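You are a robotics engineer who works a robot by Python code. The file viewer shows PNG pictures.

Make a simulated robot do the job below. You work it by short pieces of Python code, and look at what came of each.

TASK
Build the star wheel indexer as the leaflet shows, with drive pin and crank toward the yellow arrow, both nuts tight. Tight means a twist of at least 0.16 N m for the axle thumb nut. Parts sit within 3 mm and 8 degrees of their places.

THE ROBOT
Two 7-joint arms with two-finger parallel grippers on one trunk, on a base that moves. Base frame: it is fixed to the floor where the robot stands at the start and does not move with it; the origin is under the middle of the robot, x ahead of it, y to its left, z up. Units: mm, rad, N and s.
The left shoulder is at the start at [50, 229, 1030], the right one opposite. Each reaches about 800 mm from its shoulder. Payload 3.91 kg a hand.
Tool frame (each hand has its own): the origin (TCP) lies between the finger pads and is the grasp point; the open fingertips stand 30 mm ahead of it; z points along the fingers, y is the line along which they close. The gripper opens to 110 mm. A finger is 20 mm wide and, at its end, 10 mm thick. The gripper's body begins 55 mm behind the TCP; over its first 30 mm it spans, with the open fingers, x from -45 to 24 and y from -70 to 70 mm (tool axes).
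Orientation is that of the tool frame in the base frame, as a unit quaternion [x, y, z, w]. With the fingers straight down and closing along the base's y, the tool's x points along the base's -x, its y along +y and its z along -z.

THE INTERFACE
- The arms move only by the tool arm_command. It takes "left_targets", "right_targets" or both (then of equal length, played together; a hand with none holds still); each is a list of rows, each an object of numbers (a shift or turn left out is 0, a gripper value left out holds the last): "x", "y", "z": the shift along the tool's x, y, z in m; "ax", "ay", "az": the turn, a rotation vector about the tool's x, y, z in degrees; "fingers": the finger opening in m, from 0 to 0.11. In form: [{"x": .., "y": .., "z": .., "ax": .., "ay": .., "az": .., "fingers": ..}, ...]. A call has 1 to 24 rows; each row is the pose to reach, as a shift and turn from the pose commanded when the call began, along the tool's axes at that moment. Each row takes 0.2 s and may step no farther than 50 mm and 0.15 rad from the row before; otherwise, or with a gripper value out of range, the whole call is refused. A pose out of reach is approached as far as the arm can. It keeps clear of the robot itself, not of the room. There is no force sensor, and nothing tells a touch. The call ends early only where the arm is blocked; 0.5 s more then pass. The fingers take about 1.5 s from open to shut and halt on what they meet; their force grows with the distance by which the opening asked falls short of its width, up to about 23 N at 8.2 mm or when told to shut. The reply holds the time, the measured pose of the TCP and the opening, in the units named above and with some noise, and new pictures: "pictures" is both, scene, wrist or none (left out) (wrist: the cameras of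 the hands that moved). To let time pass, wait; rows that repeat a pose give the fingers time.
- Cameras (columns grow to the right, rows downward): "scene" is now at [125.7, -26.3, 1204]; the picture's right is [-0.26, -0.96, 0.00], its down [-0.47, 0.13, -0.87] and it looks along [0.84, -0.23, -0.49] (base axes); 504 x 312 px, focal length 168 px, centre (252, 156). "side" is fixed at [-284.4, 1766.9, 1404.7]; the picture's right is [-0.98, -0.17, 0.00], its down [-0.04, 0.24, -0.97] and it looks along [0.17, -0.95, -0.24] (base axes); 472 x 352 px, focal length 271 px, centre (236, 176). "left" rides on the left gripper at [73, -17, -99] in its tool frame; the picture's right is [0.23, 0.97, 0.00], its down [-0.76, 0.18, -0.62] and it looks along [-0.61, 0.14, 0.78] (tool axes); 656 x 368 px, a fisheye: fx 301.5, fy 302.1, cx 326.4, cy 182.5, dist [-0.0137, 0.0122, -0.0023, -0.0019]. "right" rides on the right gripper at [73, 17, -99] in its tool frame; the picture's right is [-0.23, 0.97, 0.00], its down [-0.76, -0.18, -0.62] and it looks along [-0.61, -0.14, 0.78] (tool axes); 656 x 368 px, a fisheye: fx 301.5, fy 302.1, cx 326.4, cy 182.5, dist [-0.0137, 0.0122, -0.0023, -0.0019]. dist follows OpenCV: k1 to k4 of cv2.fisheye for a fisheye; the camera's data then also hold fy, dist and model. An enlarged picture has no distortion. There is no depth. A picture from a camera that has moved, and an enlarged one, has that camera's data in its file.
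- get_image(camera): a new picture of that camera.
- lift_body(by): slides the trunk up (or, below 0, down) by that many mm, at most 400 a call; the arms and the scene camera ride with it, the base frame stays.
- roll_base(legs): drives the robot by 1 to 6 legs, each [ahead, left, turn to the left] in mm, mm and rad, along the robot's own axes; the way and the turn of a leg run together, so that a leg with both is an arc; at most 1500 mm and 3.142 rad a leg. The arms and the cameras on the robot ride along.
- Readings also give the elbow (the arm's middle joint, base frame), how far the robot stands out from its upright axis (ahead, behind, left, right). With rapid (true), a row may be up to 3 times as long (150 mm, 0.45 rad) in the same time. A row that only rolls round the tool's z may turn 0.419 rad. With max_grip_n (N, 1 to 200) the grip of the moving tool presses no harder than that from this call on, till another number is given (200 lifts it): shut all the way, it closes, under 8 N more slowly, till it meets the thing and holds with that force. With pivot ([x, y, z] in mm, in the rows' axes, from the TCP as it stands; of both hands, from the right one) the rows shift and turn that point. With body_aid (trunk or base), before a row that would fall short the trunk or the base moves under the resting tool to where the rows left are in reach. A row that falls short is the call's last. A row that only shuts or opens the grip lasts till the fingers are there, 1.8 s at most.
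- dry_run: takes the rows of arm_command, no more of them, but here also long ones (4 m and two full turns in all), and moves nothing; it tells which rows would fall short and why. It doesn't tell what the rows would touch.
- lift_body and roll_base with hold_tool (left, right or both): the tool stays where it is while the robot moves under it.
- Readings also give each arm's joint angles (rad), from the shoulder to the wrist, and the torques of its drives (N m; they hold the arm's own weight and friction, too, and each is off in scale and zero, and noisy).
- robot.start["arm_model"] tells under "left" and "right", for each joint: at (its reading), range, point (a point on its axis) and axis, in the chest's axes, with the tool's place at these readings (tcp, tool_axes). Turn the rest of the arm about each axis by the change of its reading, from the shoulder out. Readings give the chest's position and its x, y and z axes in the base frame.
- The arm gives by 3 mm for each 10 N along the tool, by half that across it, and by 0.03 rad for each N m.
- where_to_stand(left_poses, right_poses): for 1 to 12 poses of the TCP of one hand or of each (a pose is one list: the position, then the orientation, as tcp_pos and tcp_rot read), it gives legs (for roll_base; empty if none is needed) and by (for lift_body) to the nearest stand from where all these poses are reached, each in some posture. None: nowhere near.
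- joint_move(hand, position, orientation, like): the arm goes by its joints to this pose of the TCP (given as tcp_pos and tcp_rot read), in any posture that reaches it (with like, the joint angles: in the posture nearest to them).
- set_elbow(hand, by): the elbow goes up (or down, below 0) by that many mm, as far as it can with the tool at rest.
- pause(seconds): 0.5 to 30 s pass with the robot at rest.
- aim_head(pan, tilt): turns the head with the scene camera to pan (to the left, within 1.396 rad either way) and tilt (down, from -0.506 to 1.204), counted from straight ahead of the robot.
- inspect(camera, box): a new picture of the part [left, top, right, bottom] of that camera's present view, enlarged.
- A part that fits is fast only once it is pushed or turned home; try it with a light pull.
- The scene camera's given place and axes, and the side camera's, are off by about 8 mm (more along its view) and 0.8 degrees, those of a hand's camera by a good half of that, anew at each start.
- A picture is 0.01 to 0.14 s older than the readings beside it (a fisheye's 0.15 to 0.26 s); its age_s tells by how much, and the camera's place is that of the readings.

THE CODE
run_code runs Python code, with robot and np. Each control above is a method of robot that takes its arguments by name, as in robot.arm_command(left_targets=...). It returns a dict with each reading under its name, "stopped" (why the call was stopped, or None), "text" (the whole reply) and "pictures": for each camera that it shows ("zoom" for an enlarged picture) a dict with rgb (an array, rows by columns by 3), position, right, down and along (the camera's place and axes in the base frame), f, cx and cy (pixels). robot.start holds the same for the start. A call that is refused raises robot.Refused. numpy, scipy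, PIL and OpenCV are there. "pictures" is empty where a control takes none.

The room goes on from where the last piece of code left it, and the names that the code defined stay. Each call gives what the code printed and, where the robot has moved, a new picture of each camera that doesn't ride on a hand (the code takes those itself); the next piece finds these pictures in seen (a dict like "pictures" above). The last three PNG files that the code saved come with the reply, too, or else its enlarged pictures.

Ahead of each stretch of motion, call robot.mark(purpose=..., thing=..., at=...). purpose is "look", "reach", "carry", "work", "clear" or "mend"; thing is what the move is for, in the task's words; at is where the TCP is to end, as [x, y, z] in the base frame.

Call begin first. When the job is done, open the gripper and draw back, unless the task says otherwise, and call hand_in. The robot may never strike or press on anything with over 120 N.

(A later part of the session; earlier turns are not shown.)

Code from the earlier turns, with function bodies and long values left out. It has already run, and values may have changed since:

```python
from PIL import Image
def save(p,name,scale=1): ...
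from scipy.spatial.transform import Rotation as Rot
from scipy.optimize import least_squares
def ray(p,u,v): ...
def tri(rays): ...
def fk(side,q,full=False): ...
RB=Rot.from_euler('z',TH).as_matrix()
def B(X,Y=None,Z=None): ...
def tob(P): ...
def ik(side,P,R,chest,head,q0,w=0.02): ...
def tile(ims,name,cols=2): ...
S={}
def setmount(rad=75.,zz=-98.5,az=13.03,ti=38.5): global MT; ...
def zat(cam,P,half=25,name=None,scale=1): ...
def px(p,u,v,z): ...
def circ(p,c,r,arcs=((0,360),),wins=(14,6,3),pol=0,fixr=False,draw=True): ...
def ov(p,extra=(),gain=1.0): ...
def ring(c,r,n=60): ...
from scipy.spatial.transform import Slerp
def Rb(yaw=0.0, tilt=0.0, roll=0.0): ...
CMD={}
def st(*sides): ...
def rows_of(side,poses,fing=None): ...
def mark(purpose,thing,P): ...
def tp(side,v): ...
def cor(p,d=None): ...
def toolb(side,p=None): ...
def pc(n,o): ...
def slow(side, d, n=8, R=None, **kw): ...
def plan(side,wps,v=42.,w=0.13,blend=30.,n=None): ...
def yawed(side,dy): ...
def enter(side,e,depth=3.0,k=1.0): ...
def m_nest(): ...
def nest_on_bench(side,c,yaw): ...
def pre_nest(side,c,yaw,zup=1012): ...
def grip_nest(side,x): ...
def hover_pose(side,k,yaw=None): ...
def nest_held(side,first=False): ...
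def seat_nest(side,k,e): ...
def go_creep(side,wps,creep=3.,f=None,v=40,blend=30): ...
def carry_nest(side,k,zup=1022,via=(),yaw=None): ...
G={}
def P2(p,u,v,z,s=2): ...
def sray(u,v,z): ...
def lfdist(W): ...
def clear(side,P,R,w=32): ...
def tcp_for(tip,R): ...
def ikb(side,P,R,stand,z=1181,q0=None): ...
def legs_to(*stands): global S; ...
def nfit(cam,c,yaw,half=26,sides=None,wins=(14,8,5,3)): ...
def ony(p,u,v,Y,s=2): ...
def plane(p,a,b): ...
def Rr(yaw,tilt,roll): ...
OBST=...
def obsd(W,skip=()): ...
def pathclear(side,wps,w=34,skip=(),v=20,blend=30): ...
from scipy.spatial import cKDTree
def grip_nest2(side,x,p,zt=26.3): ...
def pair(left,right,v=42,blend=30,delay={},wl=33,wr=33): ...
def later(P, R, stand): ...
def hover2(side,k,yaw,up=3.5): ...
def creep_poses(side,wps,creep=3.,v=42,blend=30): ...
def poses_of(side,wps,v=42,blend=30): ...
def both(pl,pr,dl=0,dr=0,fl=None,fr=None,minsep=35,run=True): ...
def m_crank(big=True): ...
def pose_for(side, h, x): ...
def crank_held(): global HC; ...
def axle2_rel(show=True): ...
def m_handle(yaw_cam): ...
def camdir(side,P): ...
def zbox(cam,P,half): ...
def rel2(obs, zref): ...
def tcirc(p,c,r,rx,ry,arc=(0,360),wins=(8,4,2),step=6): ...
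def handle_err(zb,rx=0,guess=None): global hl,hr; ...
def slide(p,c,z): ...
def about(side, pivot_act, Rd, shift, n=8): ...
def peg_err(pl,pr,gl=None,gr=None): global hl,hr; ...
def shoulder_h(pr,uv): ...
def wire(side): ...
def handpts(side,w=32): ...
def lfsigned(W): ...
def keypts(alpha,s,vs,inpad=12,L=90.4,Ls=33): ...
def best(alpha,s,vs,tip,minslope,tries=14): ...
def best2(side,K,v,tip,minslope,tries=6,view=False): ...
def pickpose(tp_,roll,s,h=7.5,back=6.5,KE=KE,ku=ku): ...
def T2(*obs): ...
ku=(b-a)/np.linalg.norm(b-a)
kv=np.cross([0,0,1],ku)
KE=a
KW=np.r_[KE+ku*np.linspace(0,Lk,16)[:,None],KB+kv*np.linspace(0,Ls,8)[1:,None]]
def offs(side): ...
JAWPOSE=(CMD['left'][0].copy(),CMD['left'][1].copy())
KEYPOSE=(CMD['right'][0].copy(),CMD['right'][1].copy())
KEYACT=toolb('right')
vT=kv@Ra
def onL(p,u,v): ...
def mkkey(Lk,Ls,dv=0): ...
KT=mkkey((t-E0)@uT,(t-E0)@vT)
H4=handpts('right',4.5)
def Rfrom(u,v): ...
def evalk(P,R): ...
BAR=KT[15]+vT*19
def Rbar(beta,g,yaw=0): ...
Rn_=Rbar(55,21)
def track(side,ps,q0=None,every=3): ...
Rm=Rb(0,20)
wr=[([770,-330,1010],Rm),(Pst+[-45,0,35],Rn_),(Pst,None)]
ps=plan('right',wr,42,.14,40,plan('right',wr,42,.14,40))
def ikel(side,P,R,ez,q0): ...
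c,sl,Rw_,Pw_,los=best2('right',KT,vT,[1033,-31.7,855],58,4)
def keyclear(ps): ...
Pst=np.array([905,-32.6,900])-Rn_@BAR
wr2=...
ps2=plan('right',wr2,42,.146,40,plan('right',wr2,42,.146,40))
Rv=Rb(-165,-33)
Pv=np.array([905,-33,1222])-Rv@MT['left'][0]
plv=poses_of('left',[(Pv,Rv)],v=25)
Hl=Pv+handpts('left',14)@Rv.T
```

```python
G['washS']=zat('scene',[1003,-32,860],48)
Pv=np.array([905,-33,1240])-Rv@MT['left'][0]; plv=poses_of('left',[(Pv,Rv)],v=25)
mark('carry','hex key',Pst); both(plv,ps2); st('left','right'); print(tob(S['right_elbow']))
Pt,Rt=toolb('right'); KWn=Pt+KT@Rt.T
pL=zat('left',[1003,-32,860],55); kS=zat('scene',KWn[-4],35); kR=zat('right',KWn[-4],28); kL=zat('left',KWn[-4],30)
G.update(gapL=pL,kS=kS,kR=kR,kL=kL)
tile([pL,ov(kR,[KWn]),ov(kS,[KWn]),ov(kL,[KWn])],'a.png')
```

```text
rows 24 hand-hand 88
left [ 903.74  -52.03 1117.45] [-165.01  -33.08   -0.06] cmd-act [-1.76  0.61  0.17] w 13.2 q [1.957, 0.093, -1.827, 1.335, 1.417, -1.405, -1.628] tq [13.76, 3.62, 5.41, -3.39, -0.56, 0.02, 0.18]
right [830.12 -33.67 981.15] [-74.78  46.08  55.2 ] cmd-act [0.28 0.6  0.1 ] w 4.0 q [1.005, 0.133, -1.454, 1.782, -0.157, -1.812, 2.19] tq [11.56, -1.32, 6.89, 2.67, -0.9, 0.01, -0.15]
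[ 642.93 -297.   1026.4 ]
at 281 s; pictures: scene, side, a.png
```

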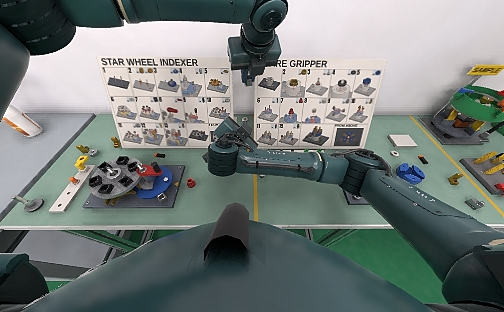

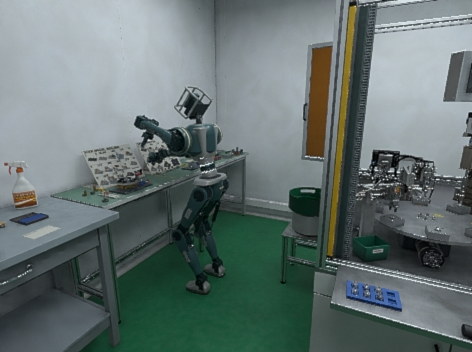

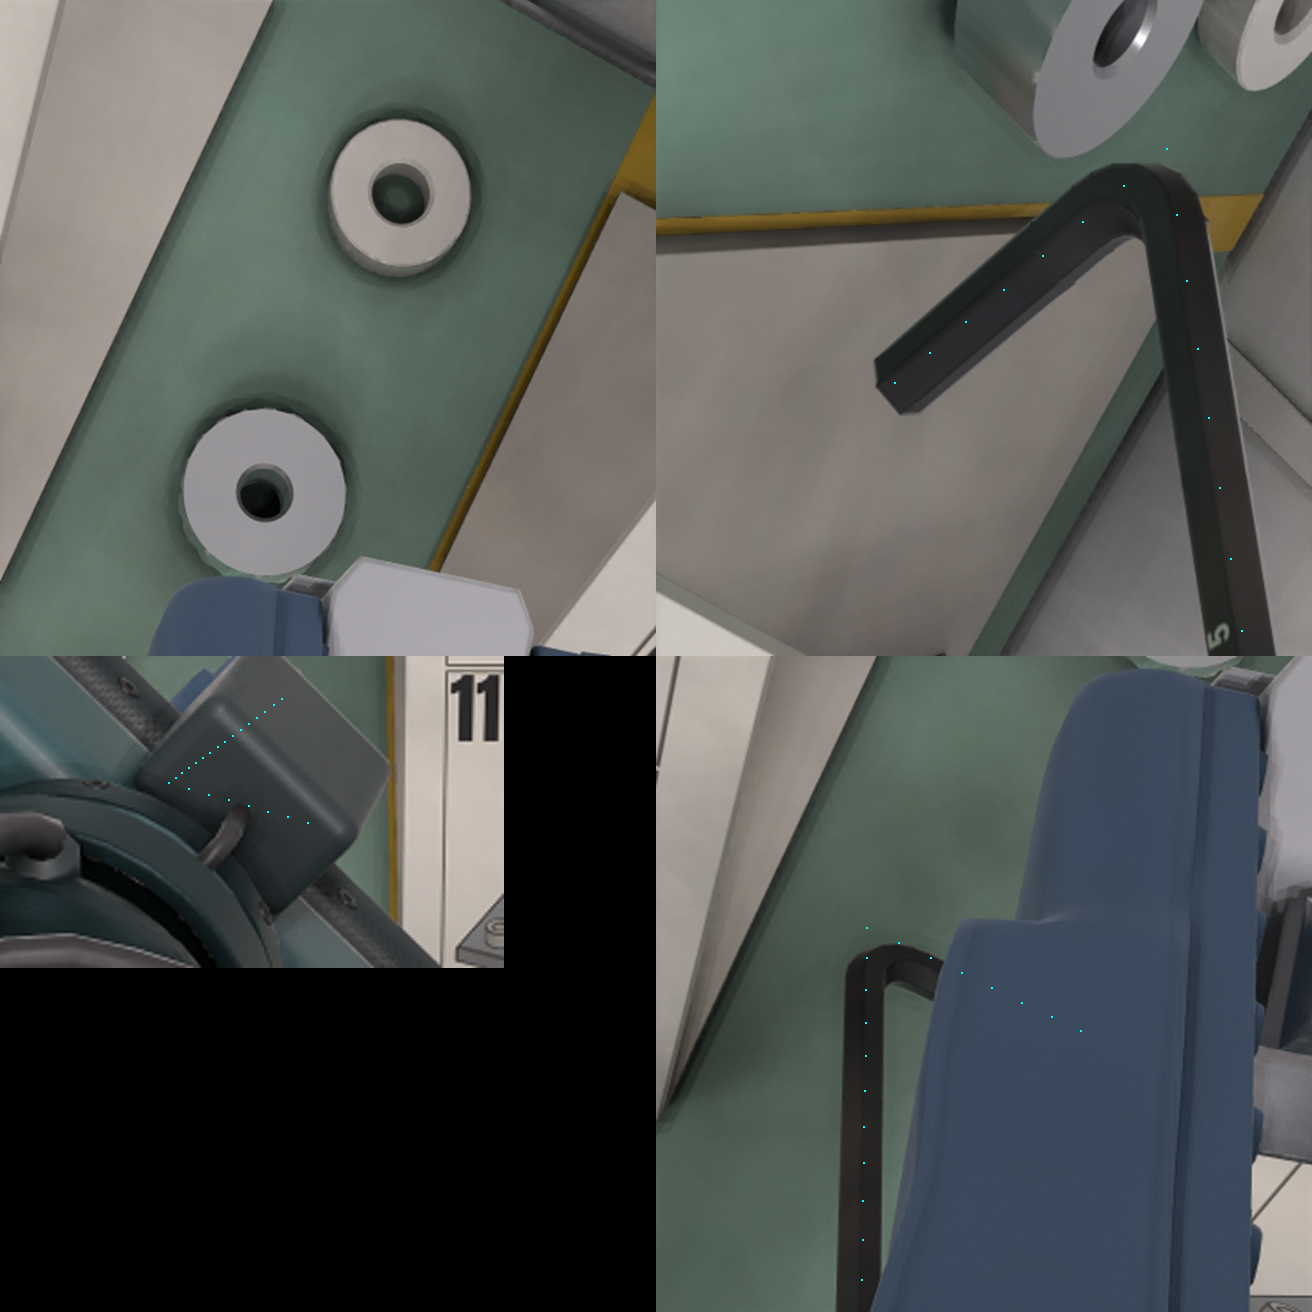

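```python
pL['ov']=[]; ps_=G['washS']; ps_['ov']=[]
def two(pa,pb,c,r,wa=(12,6,3),wb=(6,3)):
    a=circ(pa,c,r,wins=wa); b=circ(pb,c,r,wins=wb); P,res=tri([ray(cor(pa),*a['uv']),ray(cor(pb),*b['uv'])]); print(np.round(a['c'],1),round(2*a['r'],1),np.round(b['c'],1),round(2*b['r'],1),'->',np.round(P,1),np.round(res,2)); return a,b,P
aw,bw,Wc=two(pL,ps_,px(pL,401,191,858),13); an,bn,Nc=two(pL,ps_,px(pL,265,491,867.5),15)
for nm,c,r in(('washer hole',aw['c'],5.6),('nut hole',an['c'],5.2)): pc(nm,circ(pL,c,r,wins=(5,3)))
Ph=np.array([994,Nc[1],893])-Rn_@BAR
ps3=poses_of('right',[(Ph,None)],v=25); keyclear(ps3)
mark('carry','hex key',Ph); both([CMD['left']],ps3); st('right'); print(tob(S['right_elbow']))
Pt,Rt=toolb('right'); KWn=Pt+KT@Rt.T
kL=zat('left',KWn[-4]+[-8,0,0],38); kR=zat('right',KWn[-4],30); tile([ov(kL,[KWn]),ov(kR,[KWn])],'a.png')
```

```text
[1034.7  -31.8  858. ] 25.9 [1032.7  -31.6  858. ] 25.8 -> [1035.5  -31.7  855.8] [0.16 0.16]
[973.2 -33.  867.5] 29.2 [971.4 -32.8 867.5] 29.1 -> [973.6 -32.9 865.6] [0.14 0.14]
washer hole [1034.61  -31.8   858.  ] d=10.71  mad=0.02 inl=1.00
nut hole [973.22 -32.99 867.5 ] d=10.32  mad=0.01 inl=1.00
leaflet 14.3 obst (90.5, 'cap') low 887.6
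rows 8 hand-hand 46
right [920.74 -33.59 974.93] [-74.78  46.06  55.15] cmd-act [-1.34  0.27 -0.68] w 4.0 q [1.066, 0.089, -1.398, 1.456, -0.101, -1.534, 2.166] tq [12.71, -2.35, 6.31, 2.68, -1.07, 0.0, -0.05]
[ 653.39 -288.1  1043.1 ]
at 283 s; pictures: scene, side, a.png
```

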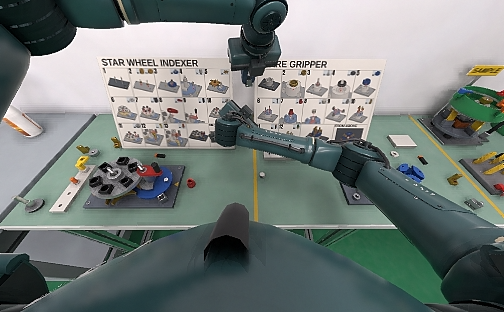

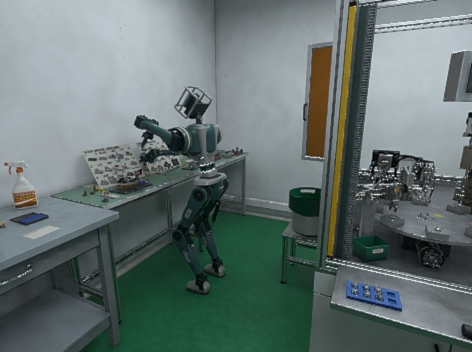

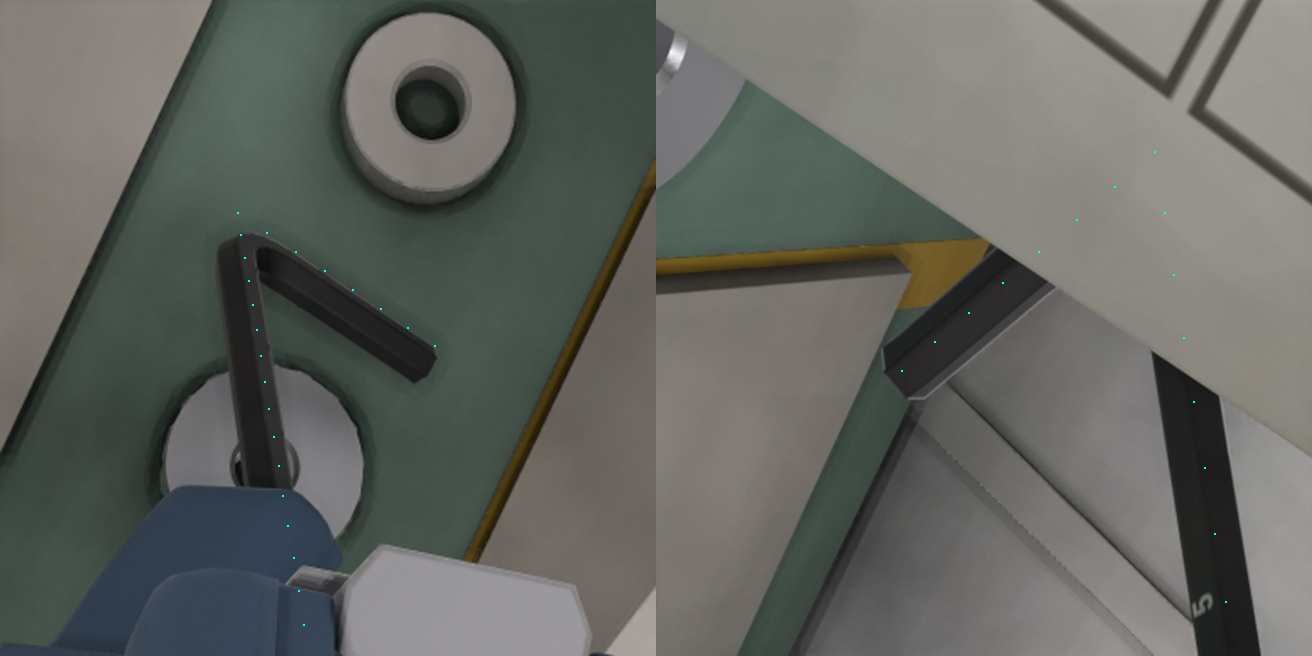

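```python
tipW,res=tri([ray(cor(kL),425,366),ray(cor(kR),247,373)]); print(tipW,res,'model',KWn[-1])
camT=MT['right'][0]; tT=(tipW-Pt)@Rt; s_=np.linalg.norm(tT-camT)/np.linalg.norm(KT[-1]-camT); print('scale',s_)
KT=camT+(KT-camT)*s_; KT+=(tT-KT[-1]); BAR=KT[15]+vT*19; KWn=Pt+KT@Rt.T; print('end in tool',KT[0],'bar',Pt+Rt@BAR,'tip',KWn[-1])
kL['ov']=[]; an=circ(kL,an['c'],14.6,arcs=((-100,100),),wins=(6,3)); pc('nut',an)
tile([ov(kL,[KWn]),ov(kR,[KWn])],'a.png')
```

```text
[992.07 -46.16 889.79] [0.7458316058166415, 0.7458316058167862] model [995.25 -46.82 888.18]
scale 0.9833910908856194
end in tool [-8.39 -0.35 18.03] bar [992.04 -32.68 894.98] tip [992.07 -46.16 889.79]
nut [973.26 -33.03 867.5 ] d=29.31  mad=0.05 inl=0.87
at 283 s; pictures: a.png
```

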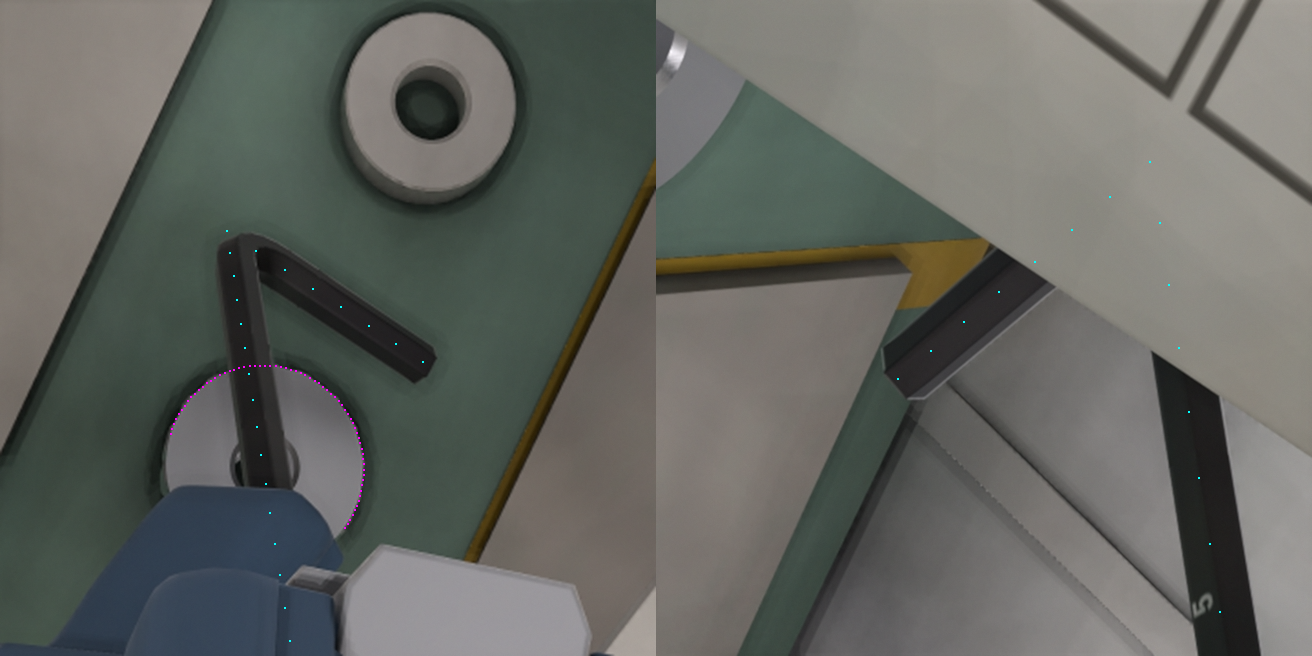

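```python
OFFR=CMD['right'][0]-Pt; print(OFFR)
def barpose(p,beta): R=Rbar(beta,21); return np.array(p,float)-R@BAR+OFFR,R
a=barpose([995.3,-33,880],55); b=barpose([995.3,-33,861.8],55)
ps=plan('right',[a,b],9,.1,3,plan('right',[a,b],9,.1,3)); keyclear(ps)
mark('work','thumb nut',barpose([830,-33,861.8],72)[0]); both([CMD['left']],ps,minsep=25); st('right')
Pt,Rt=toolb('right'); KWn=Pt+KT@Rt.T; print('bar',Pt+Rt@BAR)
kL=zat('left',[985,-33,862],38); tile([ov(kL,[KWn])],'a.png',1)
```

```text
[-1.34  0.27 -0.68]
leaflet 14.3 obst (79.3, 'strip3') low 855.9
rows 7 hand-hand 48
right [922.43 -33.99 941.33] [-74.85  46.07  55.12] cmd-act [ 0.11  0.65 -0.36] w 4.0 q [1.035, 0.079, -1.44, 1.388, -0.131, -1.478, 2.222] tq [13.31, -1.56, 6.91, 3.04, -0.88, -0.09, -0.14]
bar [993.71 -33.21 861.36]
at 285 s; pictures: scene, side, a.png
```

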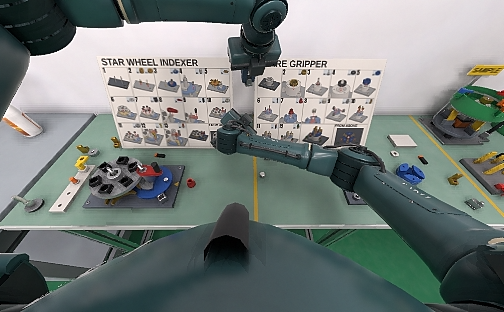

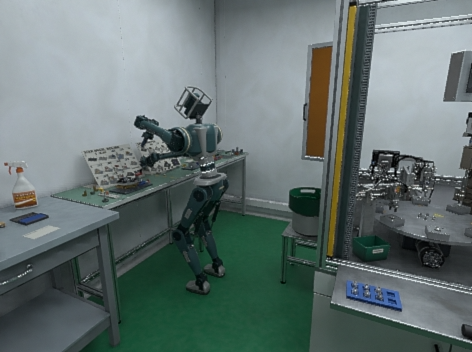

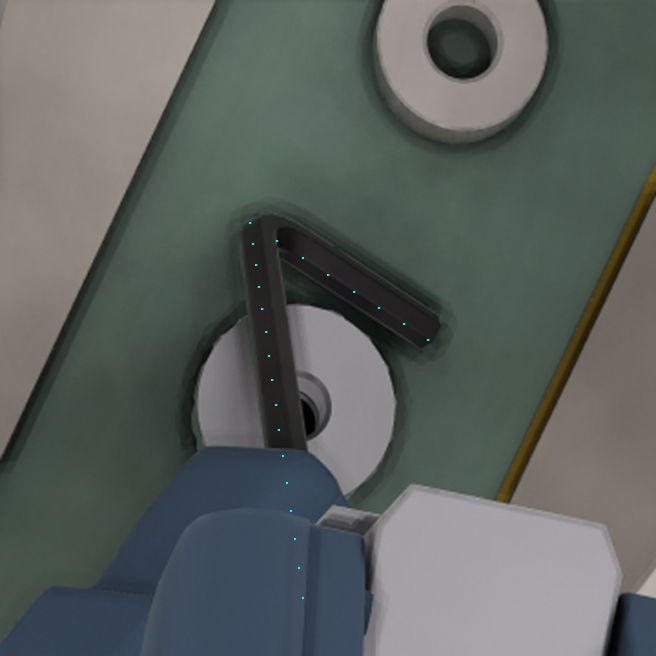

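```python
c=barpose([895,-33,862],64); ps=poses_of('right',[c],v=15); keyclear(ps)
both([CMD['left']],ps,minsep=25); st('right'); print(tob(S['right_elbow']))
Pt,Rt=toolb('right'); KWn=Pt+KT@Rt.T; print('bar',Pt+Rt@BAR)
kR=zat('right',Pt+Rt@BAR+[-12,0,0],36); kL=zat('left',[880,-33,862],45); tile([ov(kR,[KWn,ring([877,-33,866],14.7,30)]),ov(kL,[KWn])],'a.png')
```

```text
leaflet 13.5 obst (67.8, 'cap') low 855.8
rows 9 hand-hand 74
right [834.96 -37.79 950.05] [-63.89  43.42  44.  ] cmd-act [-0.14  0.77  0.69] w 4.0 q [0.972, 0.166, -1.415, 1.758, -0.038, -1.721, 2.133] tq [11.49, -1.66, 6.3, 3.41, -0.77, 0.02, -0.15]
[ 640.21 -308.27 1020.7 ]
bar [893.79 -33.93 860.61]
at 287 s; pictures: scene, side, a.png
```

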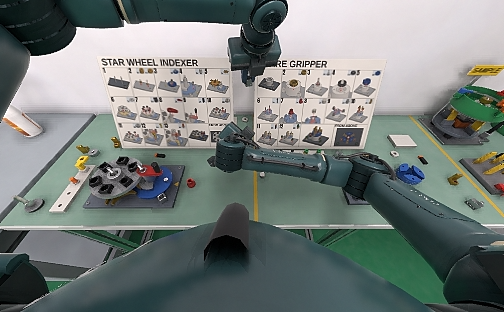

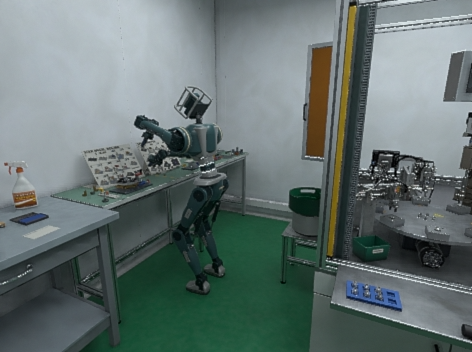

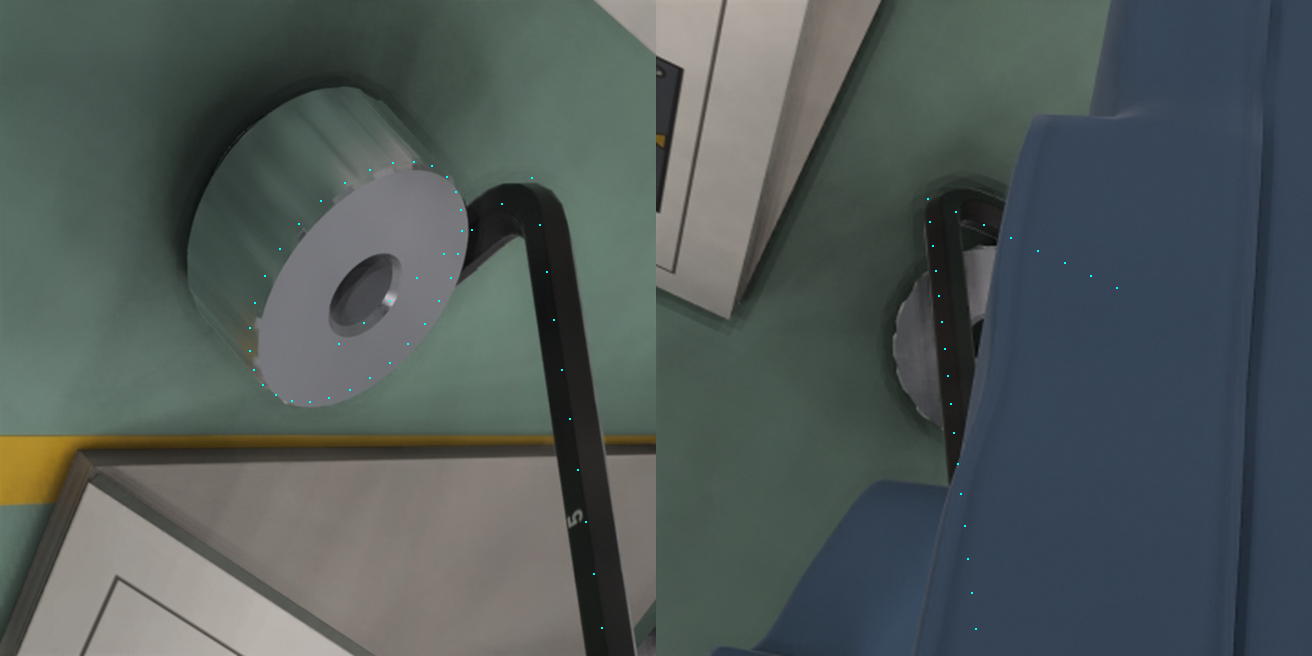

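```python
c=barpose([829,-33,862],73); ps=poses_of('right',[c],v=15); keyclear(ps)
both([CMD['left']],ps,minsep=25); st('right'); print(tob(S['right_elbow']))
Pt,Rt=toolb('right'); KWn=Pt+KT@Rt.T
kR=zat('right',Pt+Rt@BAR+[-12,0,0],36); on=circ(kR,[812,-33,866.5],14.6,wins=(20,10,4)); pc('nut',on); tile([ov(kR,[KWn])],'a.png',1)
for ms in (55,60,66,72):
    c_,sl,Rw_,Pw_,los=best2('right',KT,vT,[1034,-32.8,855.3],ms,4); print(ms,evalk(Pw_,Rw_),np.round(Rw_@vT,2),np.round(Rw_[:,2],2),ikel('right',Pw_,Rw_,1000,np.array([1.2,0,-1.5,1.5,-.2,-1.5,2.3]))[0])
```

```text
leaflet 18.5 obst (69.8, 'cap') low 855.9
rows 7 hand-hand 105
right [783.79 -40.83 958.12] [-54.44  38.81  34.61] cmd-act [-0.95  0.88  0.23] w 4.0 q [0.944, 0.192, -1.367, 1.941, 0.094, -1.854, 2.077] tq [10.17, -1.16, 5.95, 3.14, -0.69, 0.03, -0.09]
[ 631.98 -317.37 1012.6 ]
nut [812.62 -33.77 866.5 ] d=29.08  mad=0.01 inl=0.94
55 {'hand': np.float64(11.8), 'key': np.float64(15.5), 'low': 905, 'wrist': [798.0, 23.0, 1023.0]} [-0.27 -0.51 -0.82] [ 0.83 -0.31 -0.46] [ 0.86 -0.13 -1.03  1.11 -0.4  -1.43  2.67]
60 {'hand': np.float64(10.2), 'key': np.float64(14.4), 'low': 909, 'wrist': [806.0, 28.0, 1031.0]} [-0.32 -0.38 -0.87] [ 0.79 -0.35 -0.5 ] [ 0.85 -0.18 -0.94  1.07 -0.43 -1.45  2.75]
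66 {'hand': np.float64(7.8), 'key': np.float64(13.7), 'low': 905, 'wrist': [802.0, 31.0, 1024.0]} [-0.3  -0.27 -0.91] [ 0.79 -0.37 -0.49] [ 0.85 -0.17 -0.98  1.06 -0.43 -1.47  2.92]
72 {'hand': np.float64(5.5), 'key': np.float64(12.9), 'low': 899, 'wrist': [797.0, 32.0, 1017.0]} [-0.26 -0.16 -0.95] [ 0.79 -0.37 -0.49] [ 0.86 -0.16 -1.03  1.07 -0.41 -1.49  3.09]
at 289 s; pictures: scene, side, a.png
```

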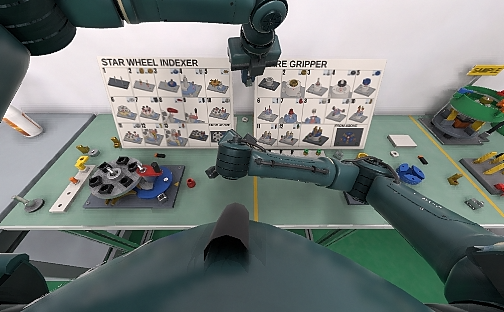

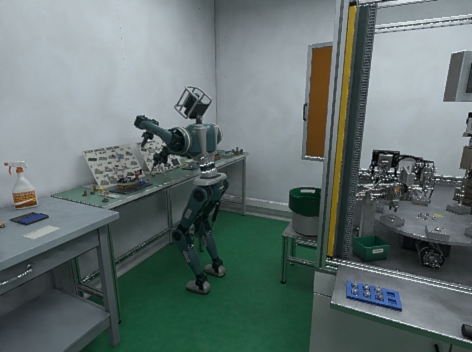

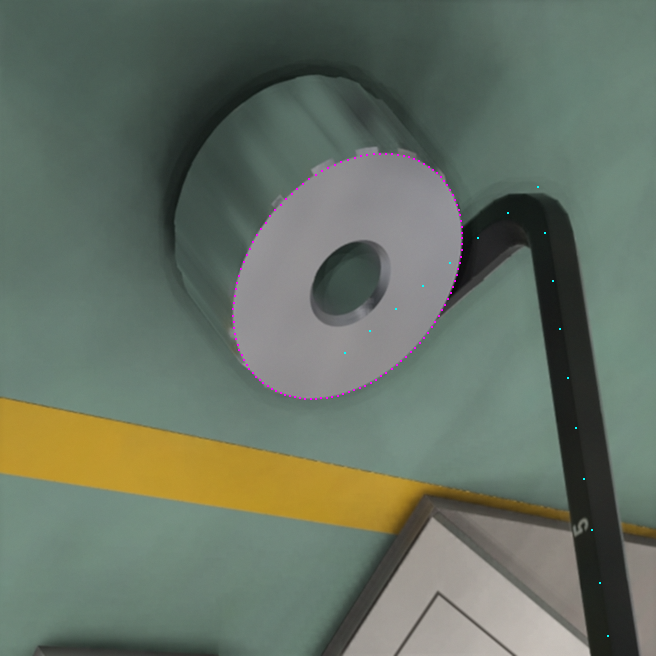

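```python
NUT2=on['c'].copy()
c_,sl,Rw_,Pw_,los=best2('right',KT,vT,[1034,-32.8,855.3],59,4); vw=Rw_@vT; hv=vw[:2]/np.linalg.norm(vw[:2])
OFFR=np.array([-0.5,0.6,0.0])
def tippose(p,R=None): R=Rw_ if R is None else R; return np.array(p,float)-R@KT[-1]+OFFR,R
WH=np.array([1034.7,-31.8]); tw=np.r_[WH+hv*1.25,866.5]
wps=[barpose([850,-33,868],73),tippose([935,-33,872]),tippose([1000,-33,871]),tippose(tw)]
ps=poses_of('right',wps,v=30,blend=15); keyclear(ps); keyclear([tippose(tw-[0,0,11])]+[tippose([1000,-33,855.5])]) if 0 else None
print(evalk(*tippose(tw-[0,0,11])))
mark('reach','washer',wps[-1][0]); both([CMD['left']],ps,minsep=25); st('right'); print(tob(S['right_elbow']))
Pt,Rt=toolb('right'); KWn=Pt+KT@Rt.T; print('tip',KWn[-1])
kL=zat('left',[1032,-28,865],26); tile([ov(kL,[KWn])],'a.png',1)
```

```text
leaflet 11.0 obst (72.5, 'cap') low 857.1
{'hand': np.float64(11.2), 'key': np.float64(15.0), 'low': 909, 'wrist': [804.0, 27.0, 1031.0]}
rows 16 hand-hand 38
right [956.35 -37.88 946.17] [-108.38    7.66   59.86] cmd-act [-0.44  0.79  0.71] w 4.0 q [0.874, -0.166, -0.97, 1.093, -0.394, -1.463, 2.723] tq [13.59, -3.61, 4.02, 4.78, -0.82, 0.06, -0.14]
[ 620.5  -208.25 1007.8 ]
tip [1033.95  -32.61  865.88]
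at 292 s; pictures: scene, side, a.png
```

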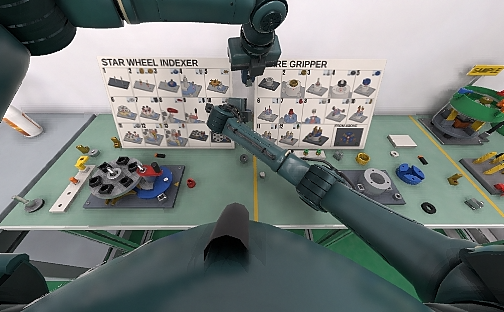

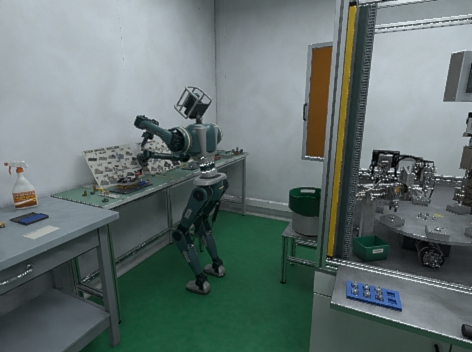

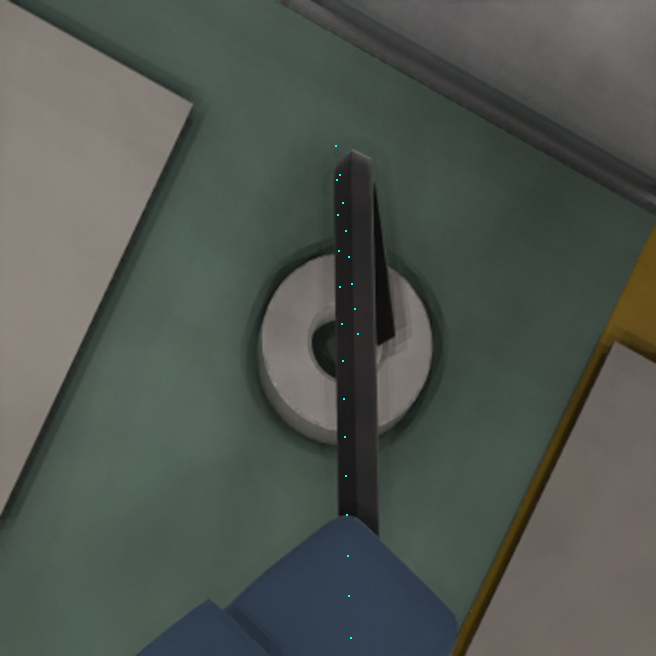

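```python
kL['ov']=[]; ow=circ(kL,[1034.7,-31.8,858],13,arcs=((20,130),(200,330)),wins=(6,3)); pc('washer',ow)
tipS=px(kL,377,341,KWn[-1][2]); print(tipS,tipS-KWn[-1]); print('fingertip check',px(kL,348,516,Pt[2]-5),tp('right',[10,-7,30]))
k2=zat('left',[1035,-33,862],10); save(k2,'a.png',1); print(px(k2,328,328,865.9))
Image.fromarray(ov(k2,[ring(np.r_[tipS[:2],tipS[2]],0.3,8),ring(ow['c'],5.35,30)],1.8)).save('a.png')
```

```text
washer [1034.69  -31.88  858.  ] d=25.95  mad=0.02 inl=0.80
[1034.37  -35.61  865.88] [ 0.43 -3.    0.  ]
fingertip check [988.37 -40.53 941.17] [979.87 -38.21 923.9 ]
[1033.21  -32.83  865.9 ]
at 292 s; pictures: a.png
```

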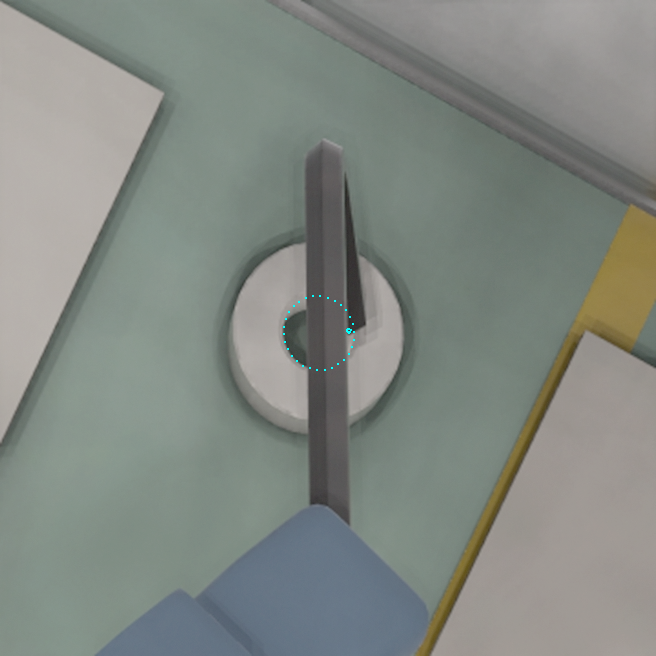

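```python
slow('right',[-0.5,2.8,-4.5],5); st('right'); Pt,Rt=toolb('right'); KWn=Pt+KT@Rt.T; print('model tip',KWn[-1])
k2=zat('left',[1035,-31,860],10)
im=ov(k2,[ring(ow['c'],5.35,40),ring([1033.9,-32.8,861.3],0.3,8)],1.8)[160:480,160:480]; Image.fromarray(im).resize((960,960),Image.BICUBIC).save('a.png')
```

```text
right [956.22 -35.37 940.85] [-108.45    7.68   59.92] cmd-act [-0.8   1.09  1.53] w 4.0 q [0.871, -0.176, -0.974, 1.077, -0.401, -1.457, 2.733] tq [13.56, -4.15, 3.98, 4.56, -0.85, 0.14, -0.13]
model tip [1033.89  -30.24  860.64]
at 294 s; pictures: scene, side, a.png
```

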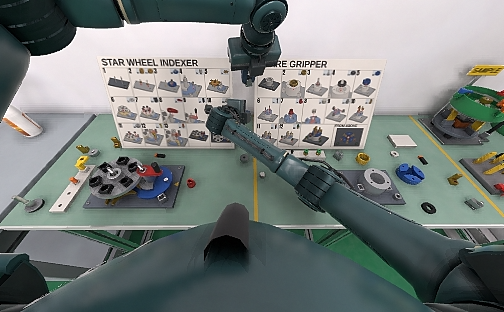

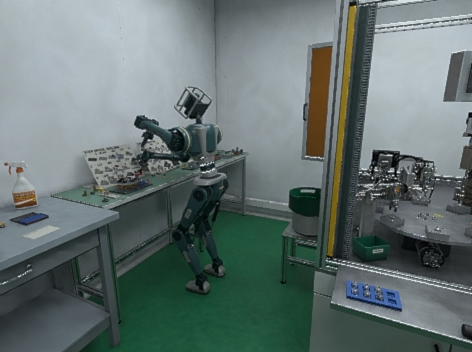

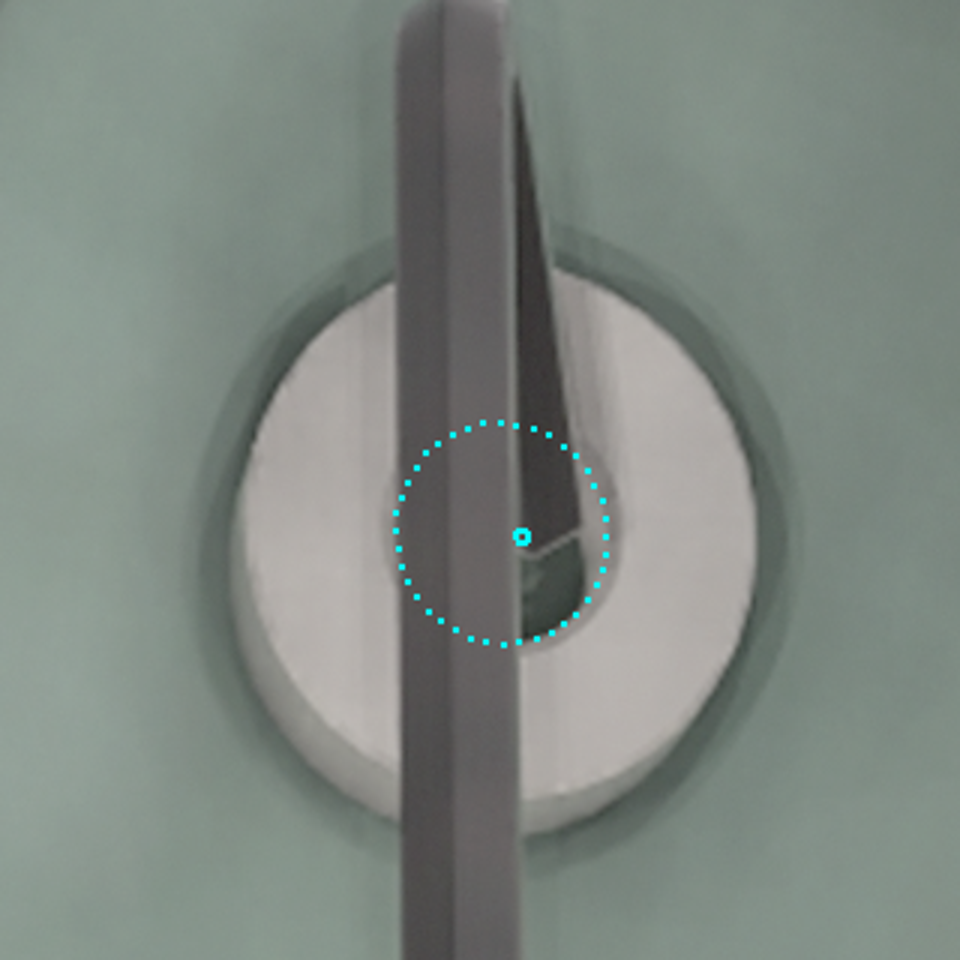

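```python
mark('work','washer',CMD['right'][0]+[-195,40,0])
slow('right',[-0.6,0,-5.2],4); st('right')
k2=zat('left',[1035,-31,860],10); im1=ov(k2,[ring(ow['c'],13,60)],1.8)[160:480,160:480]
slow('right',[-35,0,0],6); st('right'); Pt,Rt=toolb('right'); KWn=Pt+KT@Rt.T; print('model tip',KWn[-1])
k3=zat('left',[1003,-31,860],10); im2=ov(k3,[],1.8)[160:480,160:480]
Image.fromarray(np.hstack([im1,im2])).resize((1280,640),Image.BICUBIC).save('a.png')
```

```text
right [955.35 -34.74 935.65] [-108.48    7.65   59.95] cmd-act [-0.54  0.45  1.53] w 4.0 q [0.864, -0.176, -0.977, 1.072, -0.408, -1.449, 2.742] tq [13.32, -4.04, 3.88, 4.45, -0.89, 0.18, -0.09]
right [919.84 -34.62 936.78] [-108.87    7.57   59.79] cmd-act [-0.03  0.33  0.4 ] w 4.0 q [0.801, -0.131, -1.018, 1.241, -0.422, -1.562, 2.74] tq [12.04, -4.17, 4.01, 4.65, -0.86, 0.04, -0.16]
model tip [997.44 -29.88 856.46]
at 296 s; pictures: scene, side, a.png
```

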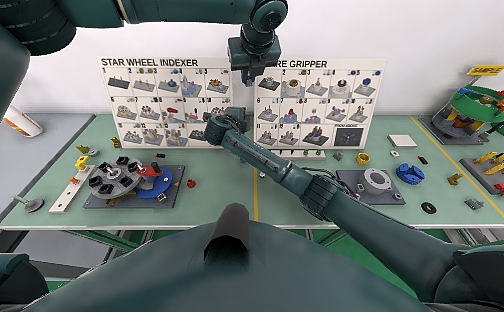

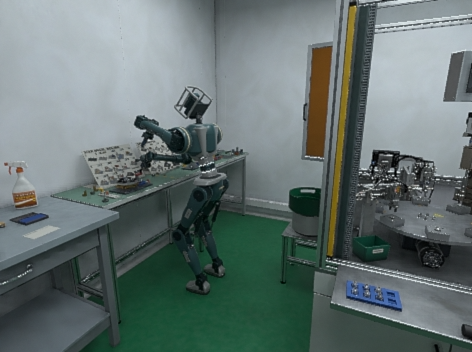

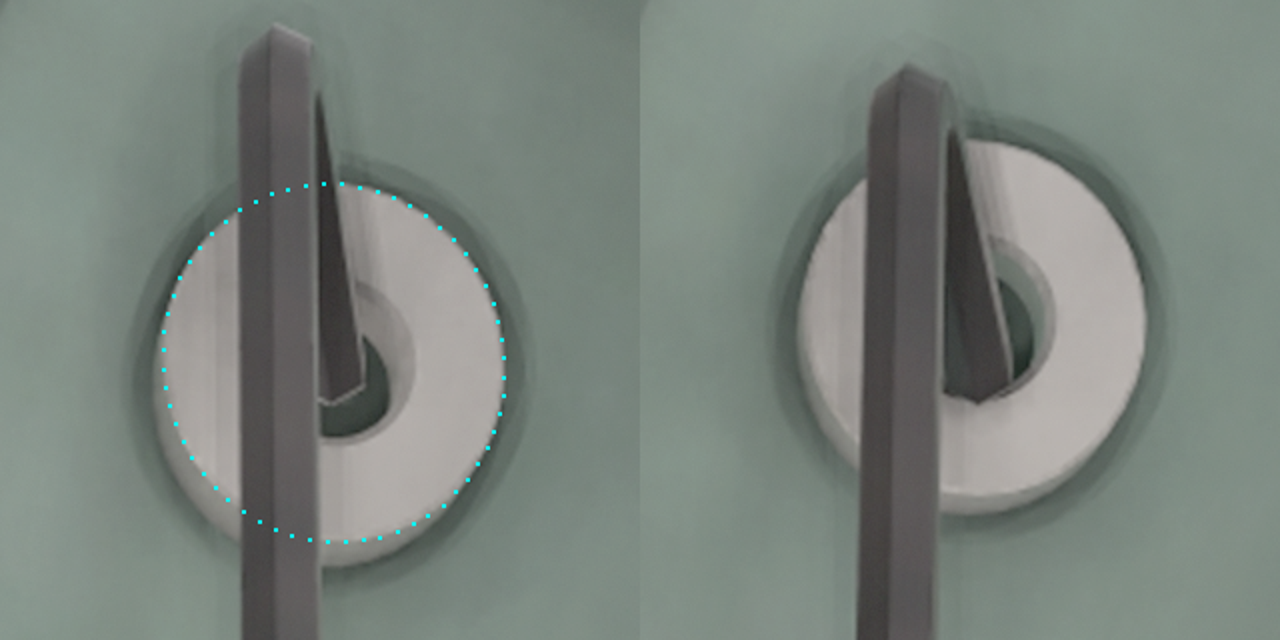

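```python
OBST.update(handle=(706,200,10,974),ax2=(706.5,241.3,16,969),disc=(706.5,241.3,56,895),sock=(654,196.5,14,884),cone=(711,132,13,876),dial=(705.6,331.3,69,927),ax1=(705.7,331.3,18,952),nut2=(NUT2[0],NUT2[1],15,867))
Pc,Rc=CMD['right']; tipc=Pc+Rc@KT[-1]; print(tipc)
def tp2(d,yaw): R=Rot.from_euler('z',yaw,degrees=True).as_matrix()@Rc; return tipc+d-R@KT[-1],R
x0=997.4
wps=[tp2([-8,0,-1.5],0),tp2([900-x0,0,-1.5],3),tp2([868-x0,5,-1.5],10),tp2([848-x0,17,-1.5],16),tp2([832-x0,39,-1.5],22)]
ps=poses_of('right',wps,v=18,blend=12); keyclear(ps); print(len(ps)); 
for P,R in ps[-1:]: print(ikel('right',P,R,1000,np.array(S['right_joint angles'])),evalk(P,R))
both([CMD['left']],ps,minsep=25,run=False)
```

```text
[997.34 -29.39 856.8 ]
leaflet 13.4 obst (26.7, 'nut2') low 855.3
13
(array([ 0.9 ,  0.21, -1.54,  1.98, -0.14, -1.78,  2.94]), np.float64(0.0), array([ 624., -319., 1000.])) {'hand': np.float64(105.2), 'key': np.float64(29.6), 'low': 909, 'wrist': [597.0, -21.0, 1030.0]}
rows 13 hand-hand 64
at 296 s; pictures: scene, side
```

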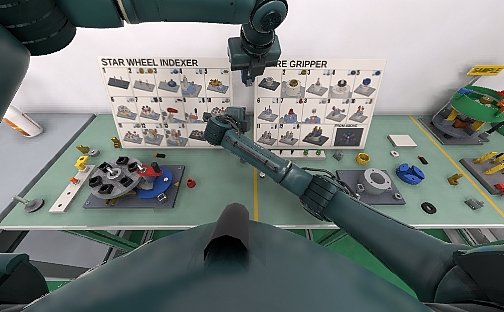

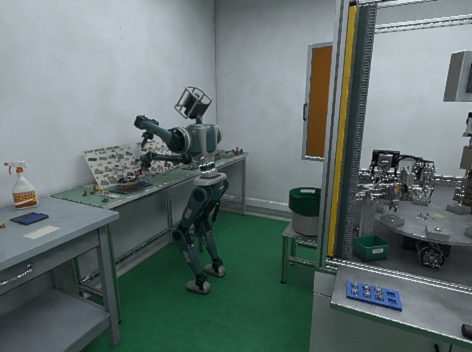

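```python
def tp3(d,yaw,pit=0,rl=0): R=Rot.from_euler('zyx',[yaw,pit,rl],degrees=True).as_matrix()@Rc; return tipc+d-R@KT[-1],R
for yaw,pit,rl in ((0,0,0),(8,0,0),(0,5,0),(5,0,-6),(5,4,-4),(0,0,-8)):
    P,R=tp3([832-x0,39,-1.5],yaw,pit,rl); W=P+H4@R.T
    print(yaw,pit,rl,ikel('right',P,R,1000,np.array(S['right_joint angles']))[0],evalk(P,R)['wrist'],obsd(W),'slope %.0f'%np.degrees(np.arcsin(-(R@vT)[2])))
```

```text
0 0 0 [ 0.9  -0.08 -1.53  1.67 -0.14 -2.1   3.13] [603.0, 69.0, 1030.0] (53.2, 'handle') slope 59
8 0 0 [ 0.91  0.02 -1.55  1.8  -0.14 -2.    3.07] [597.0, 37.0, 1030.0] (51.8, 'nut2') slope 59
0 5 0 [ 0.9  -0.09 -1.45  1.66 -0.09 -2.09  3.05] [619.0, 69.0, 1050.0] (57.3, 'nut2') slope 56
5 0 -6 [ 0.91 -0.07 -1.55  1.68 -0.17 -2.08  3.  ] [598.0, 67.0, 1025.0] (49.3, 'handle') slope 54
5 4 -4 [ 0.9  -0.06 -1.48  1.7  -0.11 -2.06  2.98] [611.0, 62.0, 1043.0] (55.2, 'handle') slope 53
0 0 -8 [ 0.89 -0.15 -1.55  1.56 -0.2  -2.13  3.01] [603.0, 93.0, 1020.0] (31.9, 'handle') slope 52
at 296 s; pictures: none, as the robot has not moved
```

```python
wps=[tp3([-8,0,-1.5],0),tp3([900-x0,0,-1.5],8,2,0),tp3([868-x0,5,-1.5],18,4,-2),tp3([848-x0,17,-1.5],26,5,-3),tp3([832-x0,39,-1.5],32,6,-4)]
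ps=poses_of('right',wps,v=18,blend=12); keyclear(ps)
for P,R in ps[4::3]+ps[-1:]: print(ikel('right',P,R,1000,np.array(S['right_joint angles']))[0],evalk(P,R)['wrist'],'slope %.0f'%np.degrees(np.arcsin(-(R@vT)[2])),np.round(P+R@KT[-1],1))
both([CMD['left']],ps,minsep=25); st('right'); print(tob(S['right_elbow']))
Pt,Rt=toolb('right'); KWn=Pt+KT@Rt.T; print('model tip',KWn[-1])
kR=zat('right',KWn[-1],36); tile([ov(kR,[KWn])],'a.png',1)
```

```text
leaflet 11.7 obst (26.9, 'nut2') low 855.3
[ 0.9   0.1  -1.33  1.63 -0.14 -1.77  2.9 ] [694.0, 6.0, 1036.0] slope 58 [923.  -29.3 855.3]
[ 0.89  0.25 -1.39  1.93 -0.06 -1.74  2.81] [642.0, -36.0, 1048.0] slope 55 [863.8 -21.3 855.3]
[ 0.88  0.29 -1.39  2.02  0.01 -1.64  2.69] [626.0, -47.0, 1057.0] slope 54 [832.5   8.8 855.3]
[ 0.88  0.29 -1.39  2.02  0.02 -1.64  2.68] [626.0, -47.0, 1057.0] slope 54 [831.9   9.6 855.3]
rows 12 hand-hand 64
right [778.14 -30.92 944.86] [-75.88  10.2   53.  ] cmd-act [-0.6   1.44 -0.08] w 4.0 q [0.546, 0.161, -1.082, 2.011, -0.222, -1.599, 2.323] tq [8.14, -3.07, 4.19, 4.31, -0.81, 0.42, -0.05]
[ 550.39 -308.65  928.7 ]
model tip [832.72   8.02 855.42]
at 299 s; pictures: scene, side, a.png
```

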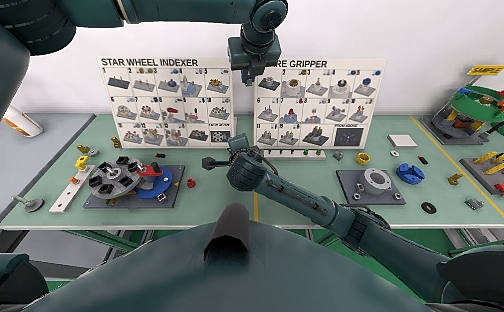

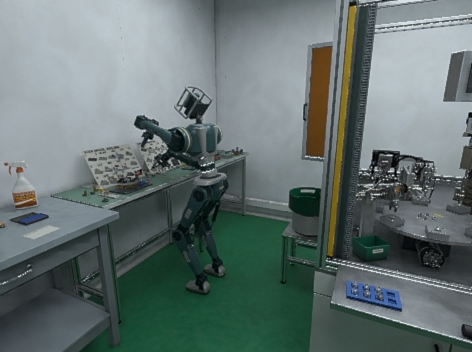

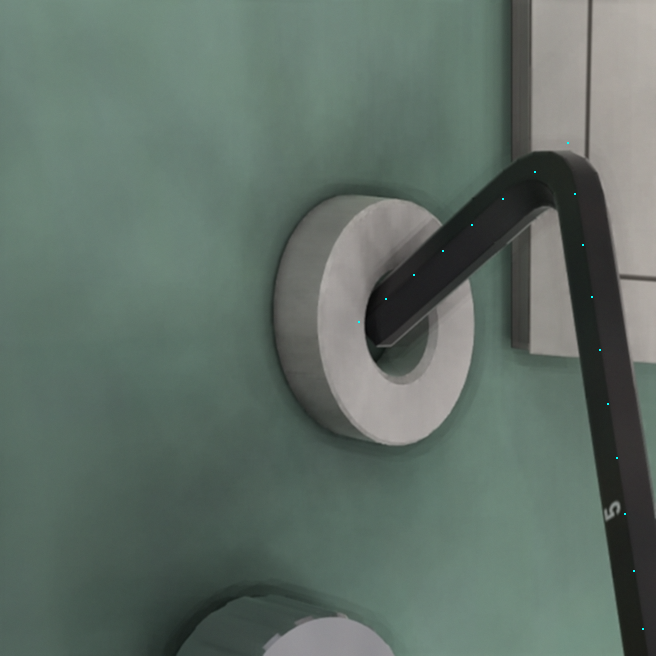

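```python
kR['ov']=[]; ow=circ(kR,px(kR,396,321,858),13,arcs=((100,350),),wins=(8,4)); pc('washer1',ow); W1=ow['c'].copy()
P,R=CMD['right']; v=R@vT; Rmid=Slerp([0,1],Rot.from_matrix([KEYPOSE[1],Rn_]))(.8).as_matrix()
wps=[(P-v*4+[1,-1,0],None),(P-v*8+[1,-1,14],None),([775,-130,1015],Rmid)]
ps=[(P-v*1.5+[.7,-.7,0],R),(P-v*5+[1,-1,2],R)]; C0=CMD['right']; CMD['right']=ps[-1]; rest=poses_of('right',wps[1:],v=36,blend=10); CMD['right']=C0; ps+=rest; keyclear(ps)
mark('carry','hex key',KEYPOSE[0]); both([CMD['left']],ps,minsep=25); st('right'); print(tob(S['right_elbow']))
```

```text
washer1 [836.79   7.59 858.  ] d=25.83  mad=0.01 inl=0.99
leaflet 32.4 obst (13.6, 'nut2') low 855.7
rows 15 hand-hand 94
right [ 775.69 -129.87 1014.53] [-26.31  53.78  12.04] cmd-act [-0.69 -0.13  0.47] w 4.0 q [0.922, 0.4, -1.211, 2.218, 0.066, -1.986, 1.52] tq [9.23, -0.75, 5.76, 2.18, -0.86, 0.06, -0.09]
[ 618.81 -378.92 1018.6 ]
at 302 s; pictures: scene, side
```

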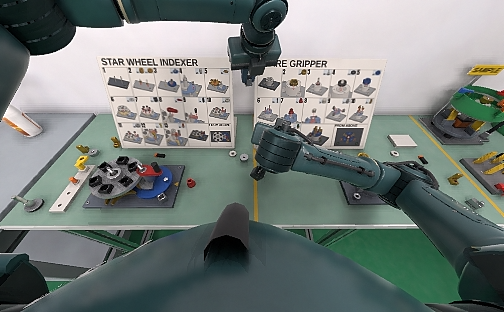

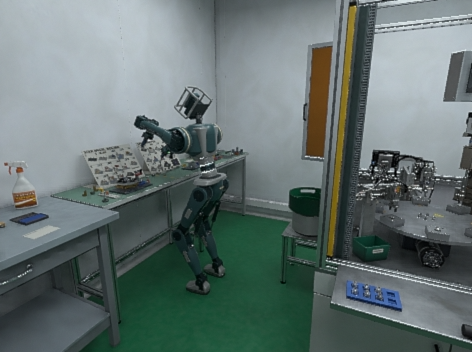

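```python
OBST['w1']=(W1[0],W1[1],13,858.5)
Pk_,Rk_=KEYPOSE; Rm2=Slerp([0,1],Rot.from_matrix([Rk_,Rn_]))(.4).as_matrix()
wr=[([775,-340,1015],Rm2),(Pk_+[-25,0,50],Rk_),(Pk_+[0,0,8],None)]
pr_=plan('right',wr,42,.146,30,plan('right',wr,42,.146,30)); keyclear(pr_); print(len(pr_))
Pj_,Rj_=JAWPOSE; wl=[([868,-42,1010],Rj_),(Pj_+[-5,-2,35],None),(Pj_+[0,0,3],None)]
pathclear('left',wl,14); pl_=creep_poses('left',wl,v=34,blend=15)
mark('carry','hex key',Pk_); both(pl_,pr_,dl=4); st('left','right'); print(tob(S['right_elbow']))
Pt,Rt=toolb('right'); KT0=(KW-KEYACT[0])@KEYACT[1]
pkw=zat('right',tp('right',(KE+ku*50+kv*12-KEYACT[0])@KEYACT[1]),62); pj=zat('left',[873,-33,866],26)
tile([ov(G['pkw_grip'],[KW]),ov(pkw,[Pt+KT0@Rt.T]),G['pj_before'],pj],'a.png')
```

```text
leaflet 19.2 obst (8.7, 'block') low 861.4
21
leaflet 13.1 wall 145.2 obst (25.3, 'w1') lowest 858.7
rows 21 hand-hand 89
left [866.42 -38.25 888.51] [-151.5   -32.91   -0.11] cmd-act [-1.25 -0.34  1.04] w 13.2 q [1.613, -0.003, -2.1, 1.372, 1.152, -1.276, -1.089] tq [13.22, 1.31, 4.8, -1.95, -0.46, -0.35, 0.17]
right [ 875.35 -580.87  889.35] [ 67.58 -42.13 -40.84] cmd-act [-1.4   0.9   1.93] w 4.0 q [1.101, 1.047, -1.515, 1.424, 0.346, -1.272, -0.682] tq [10.57, 4.37, 7.12, 0.55, -0.91, -0.32, -0.12]
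[ 530.95 -534.27 1112.3 ]
at 307 s; pictures: scene, side, a.png
```

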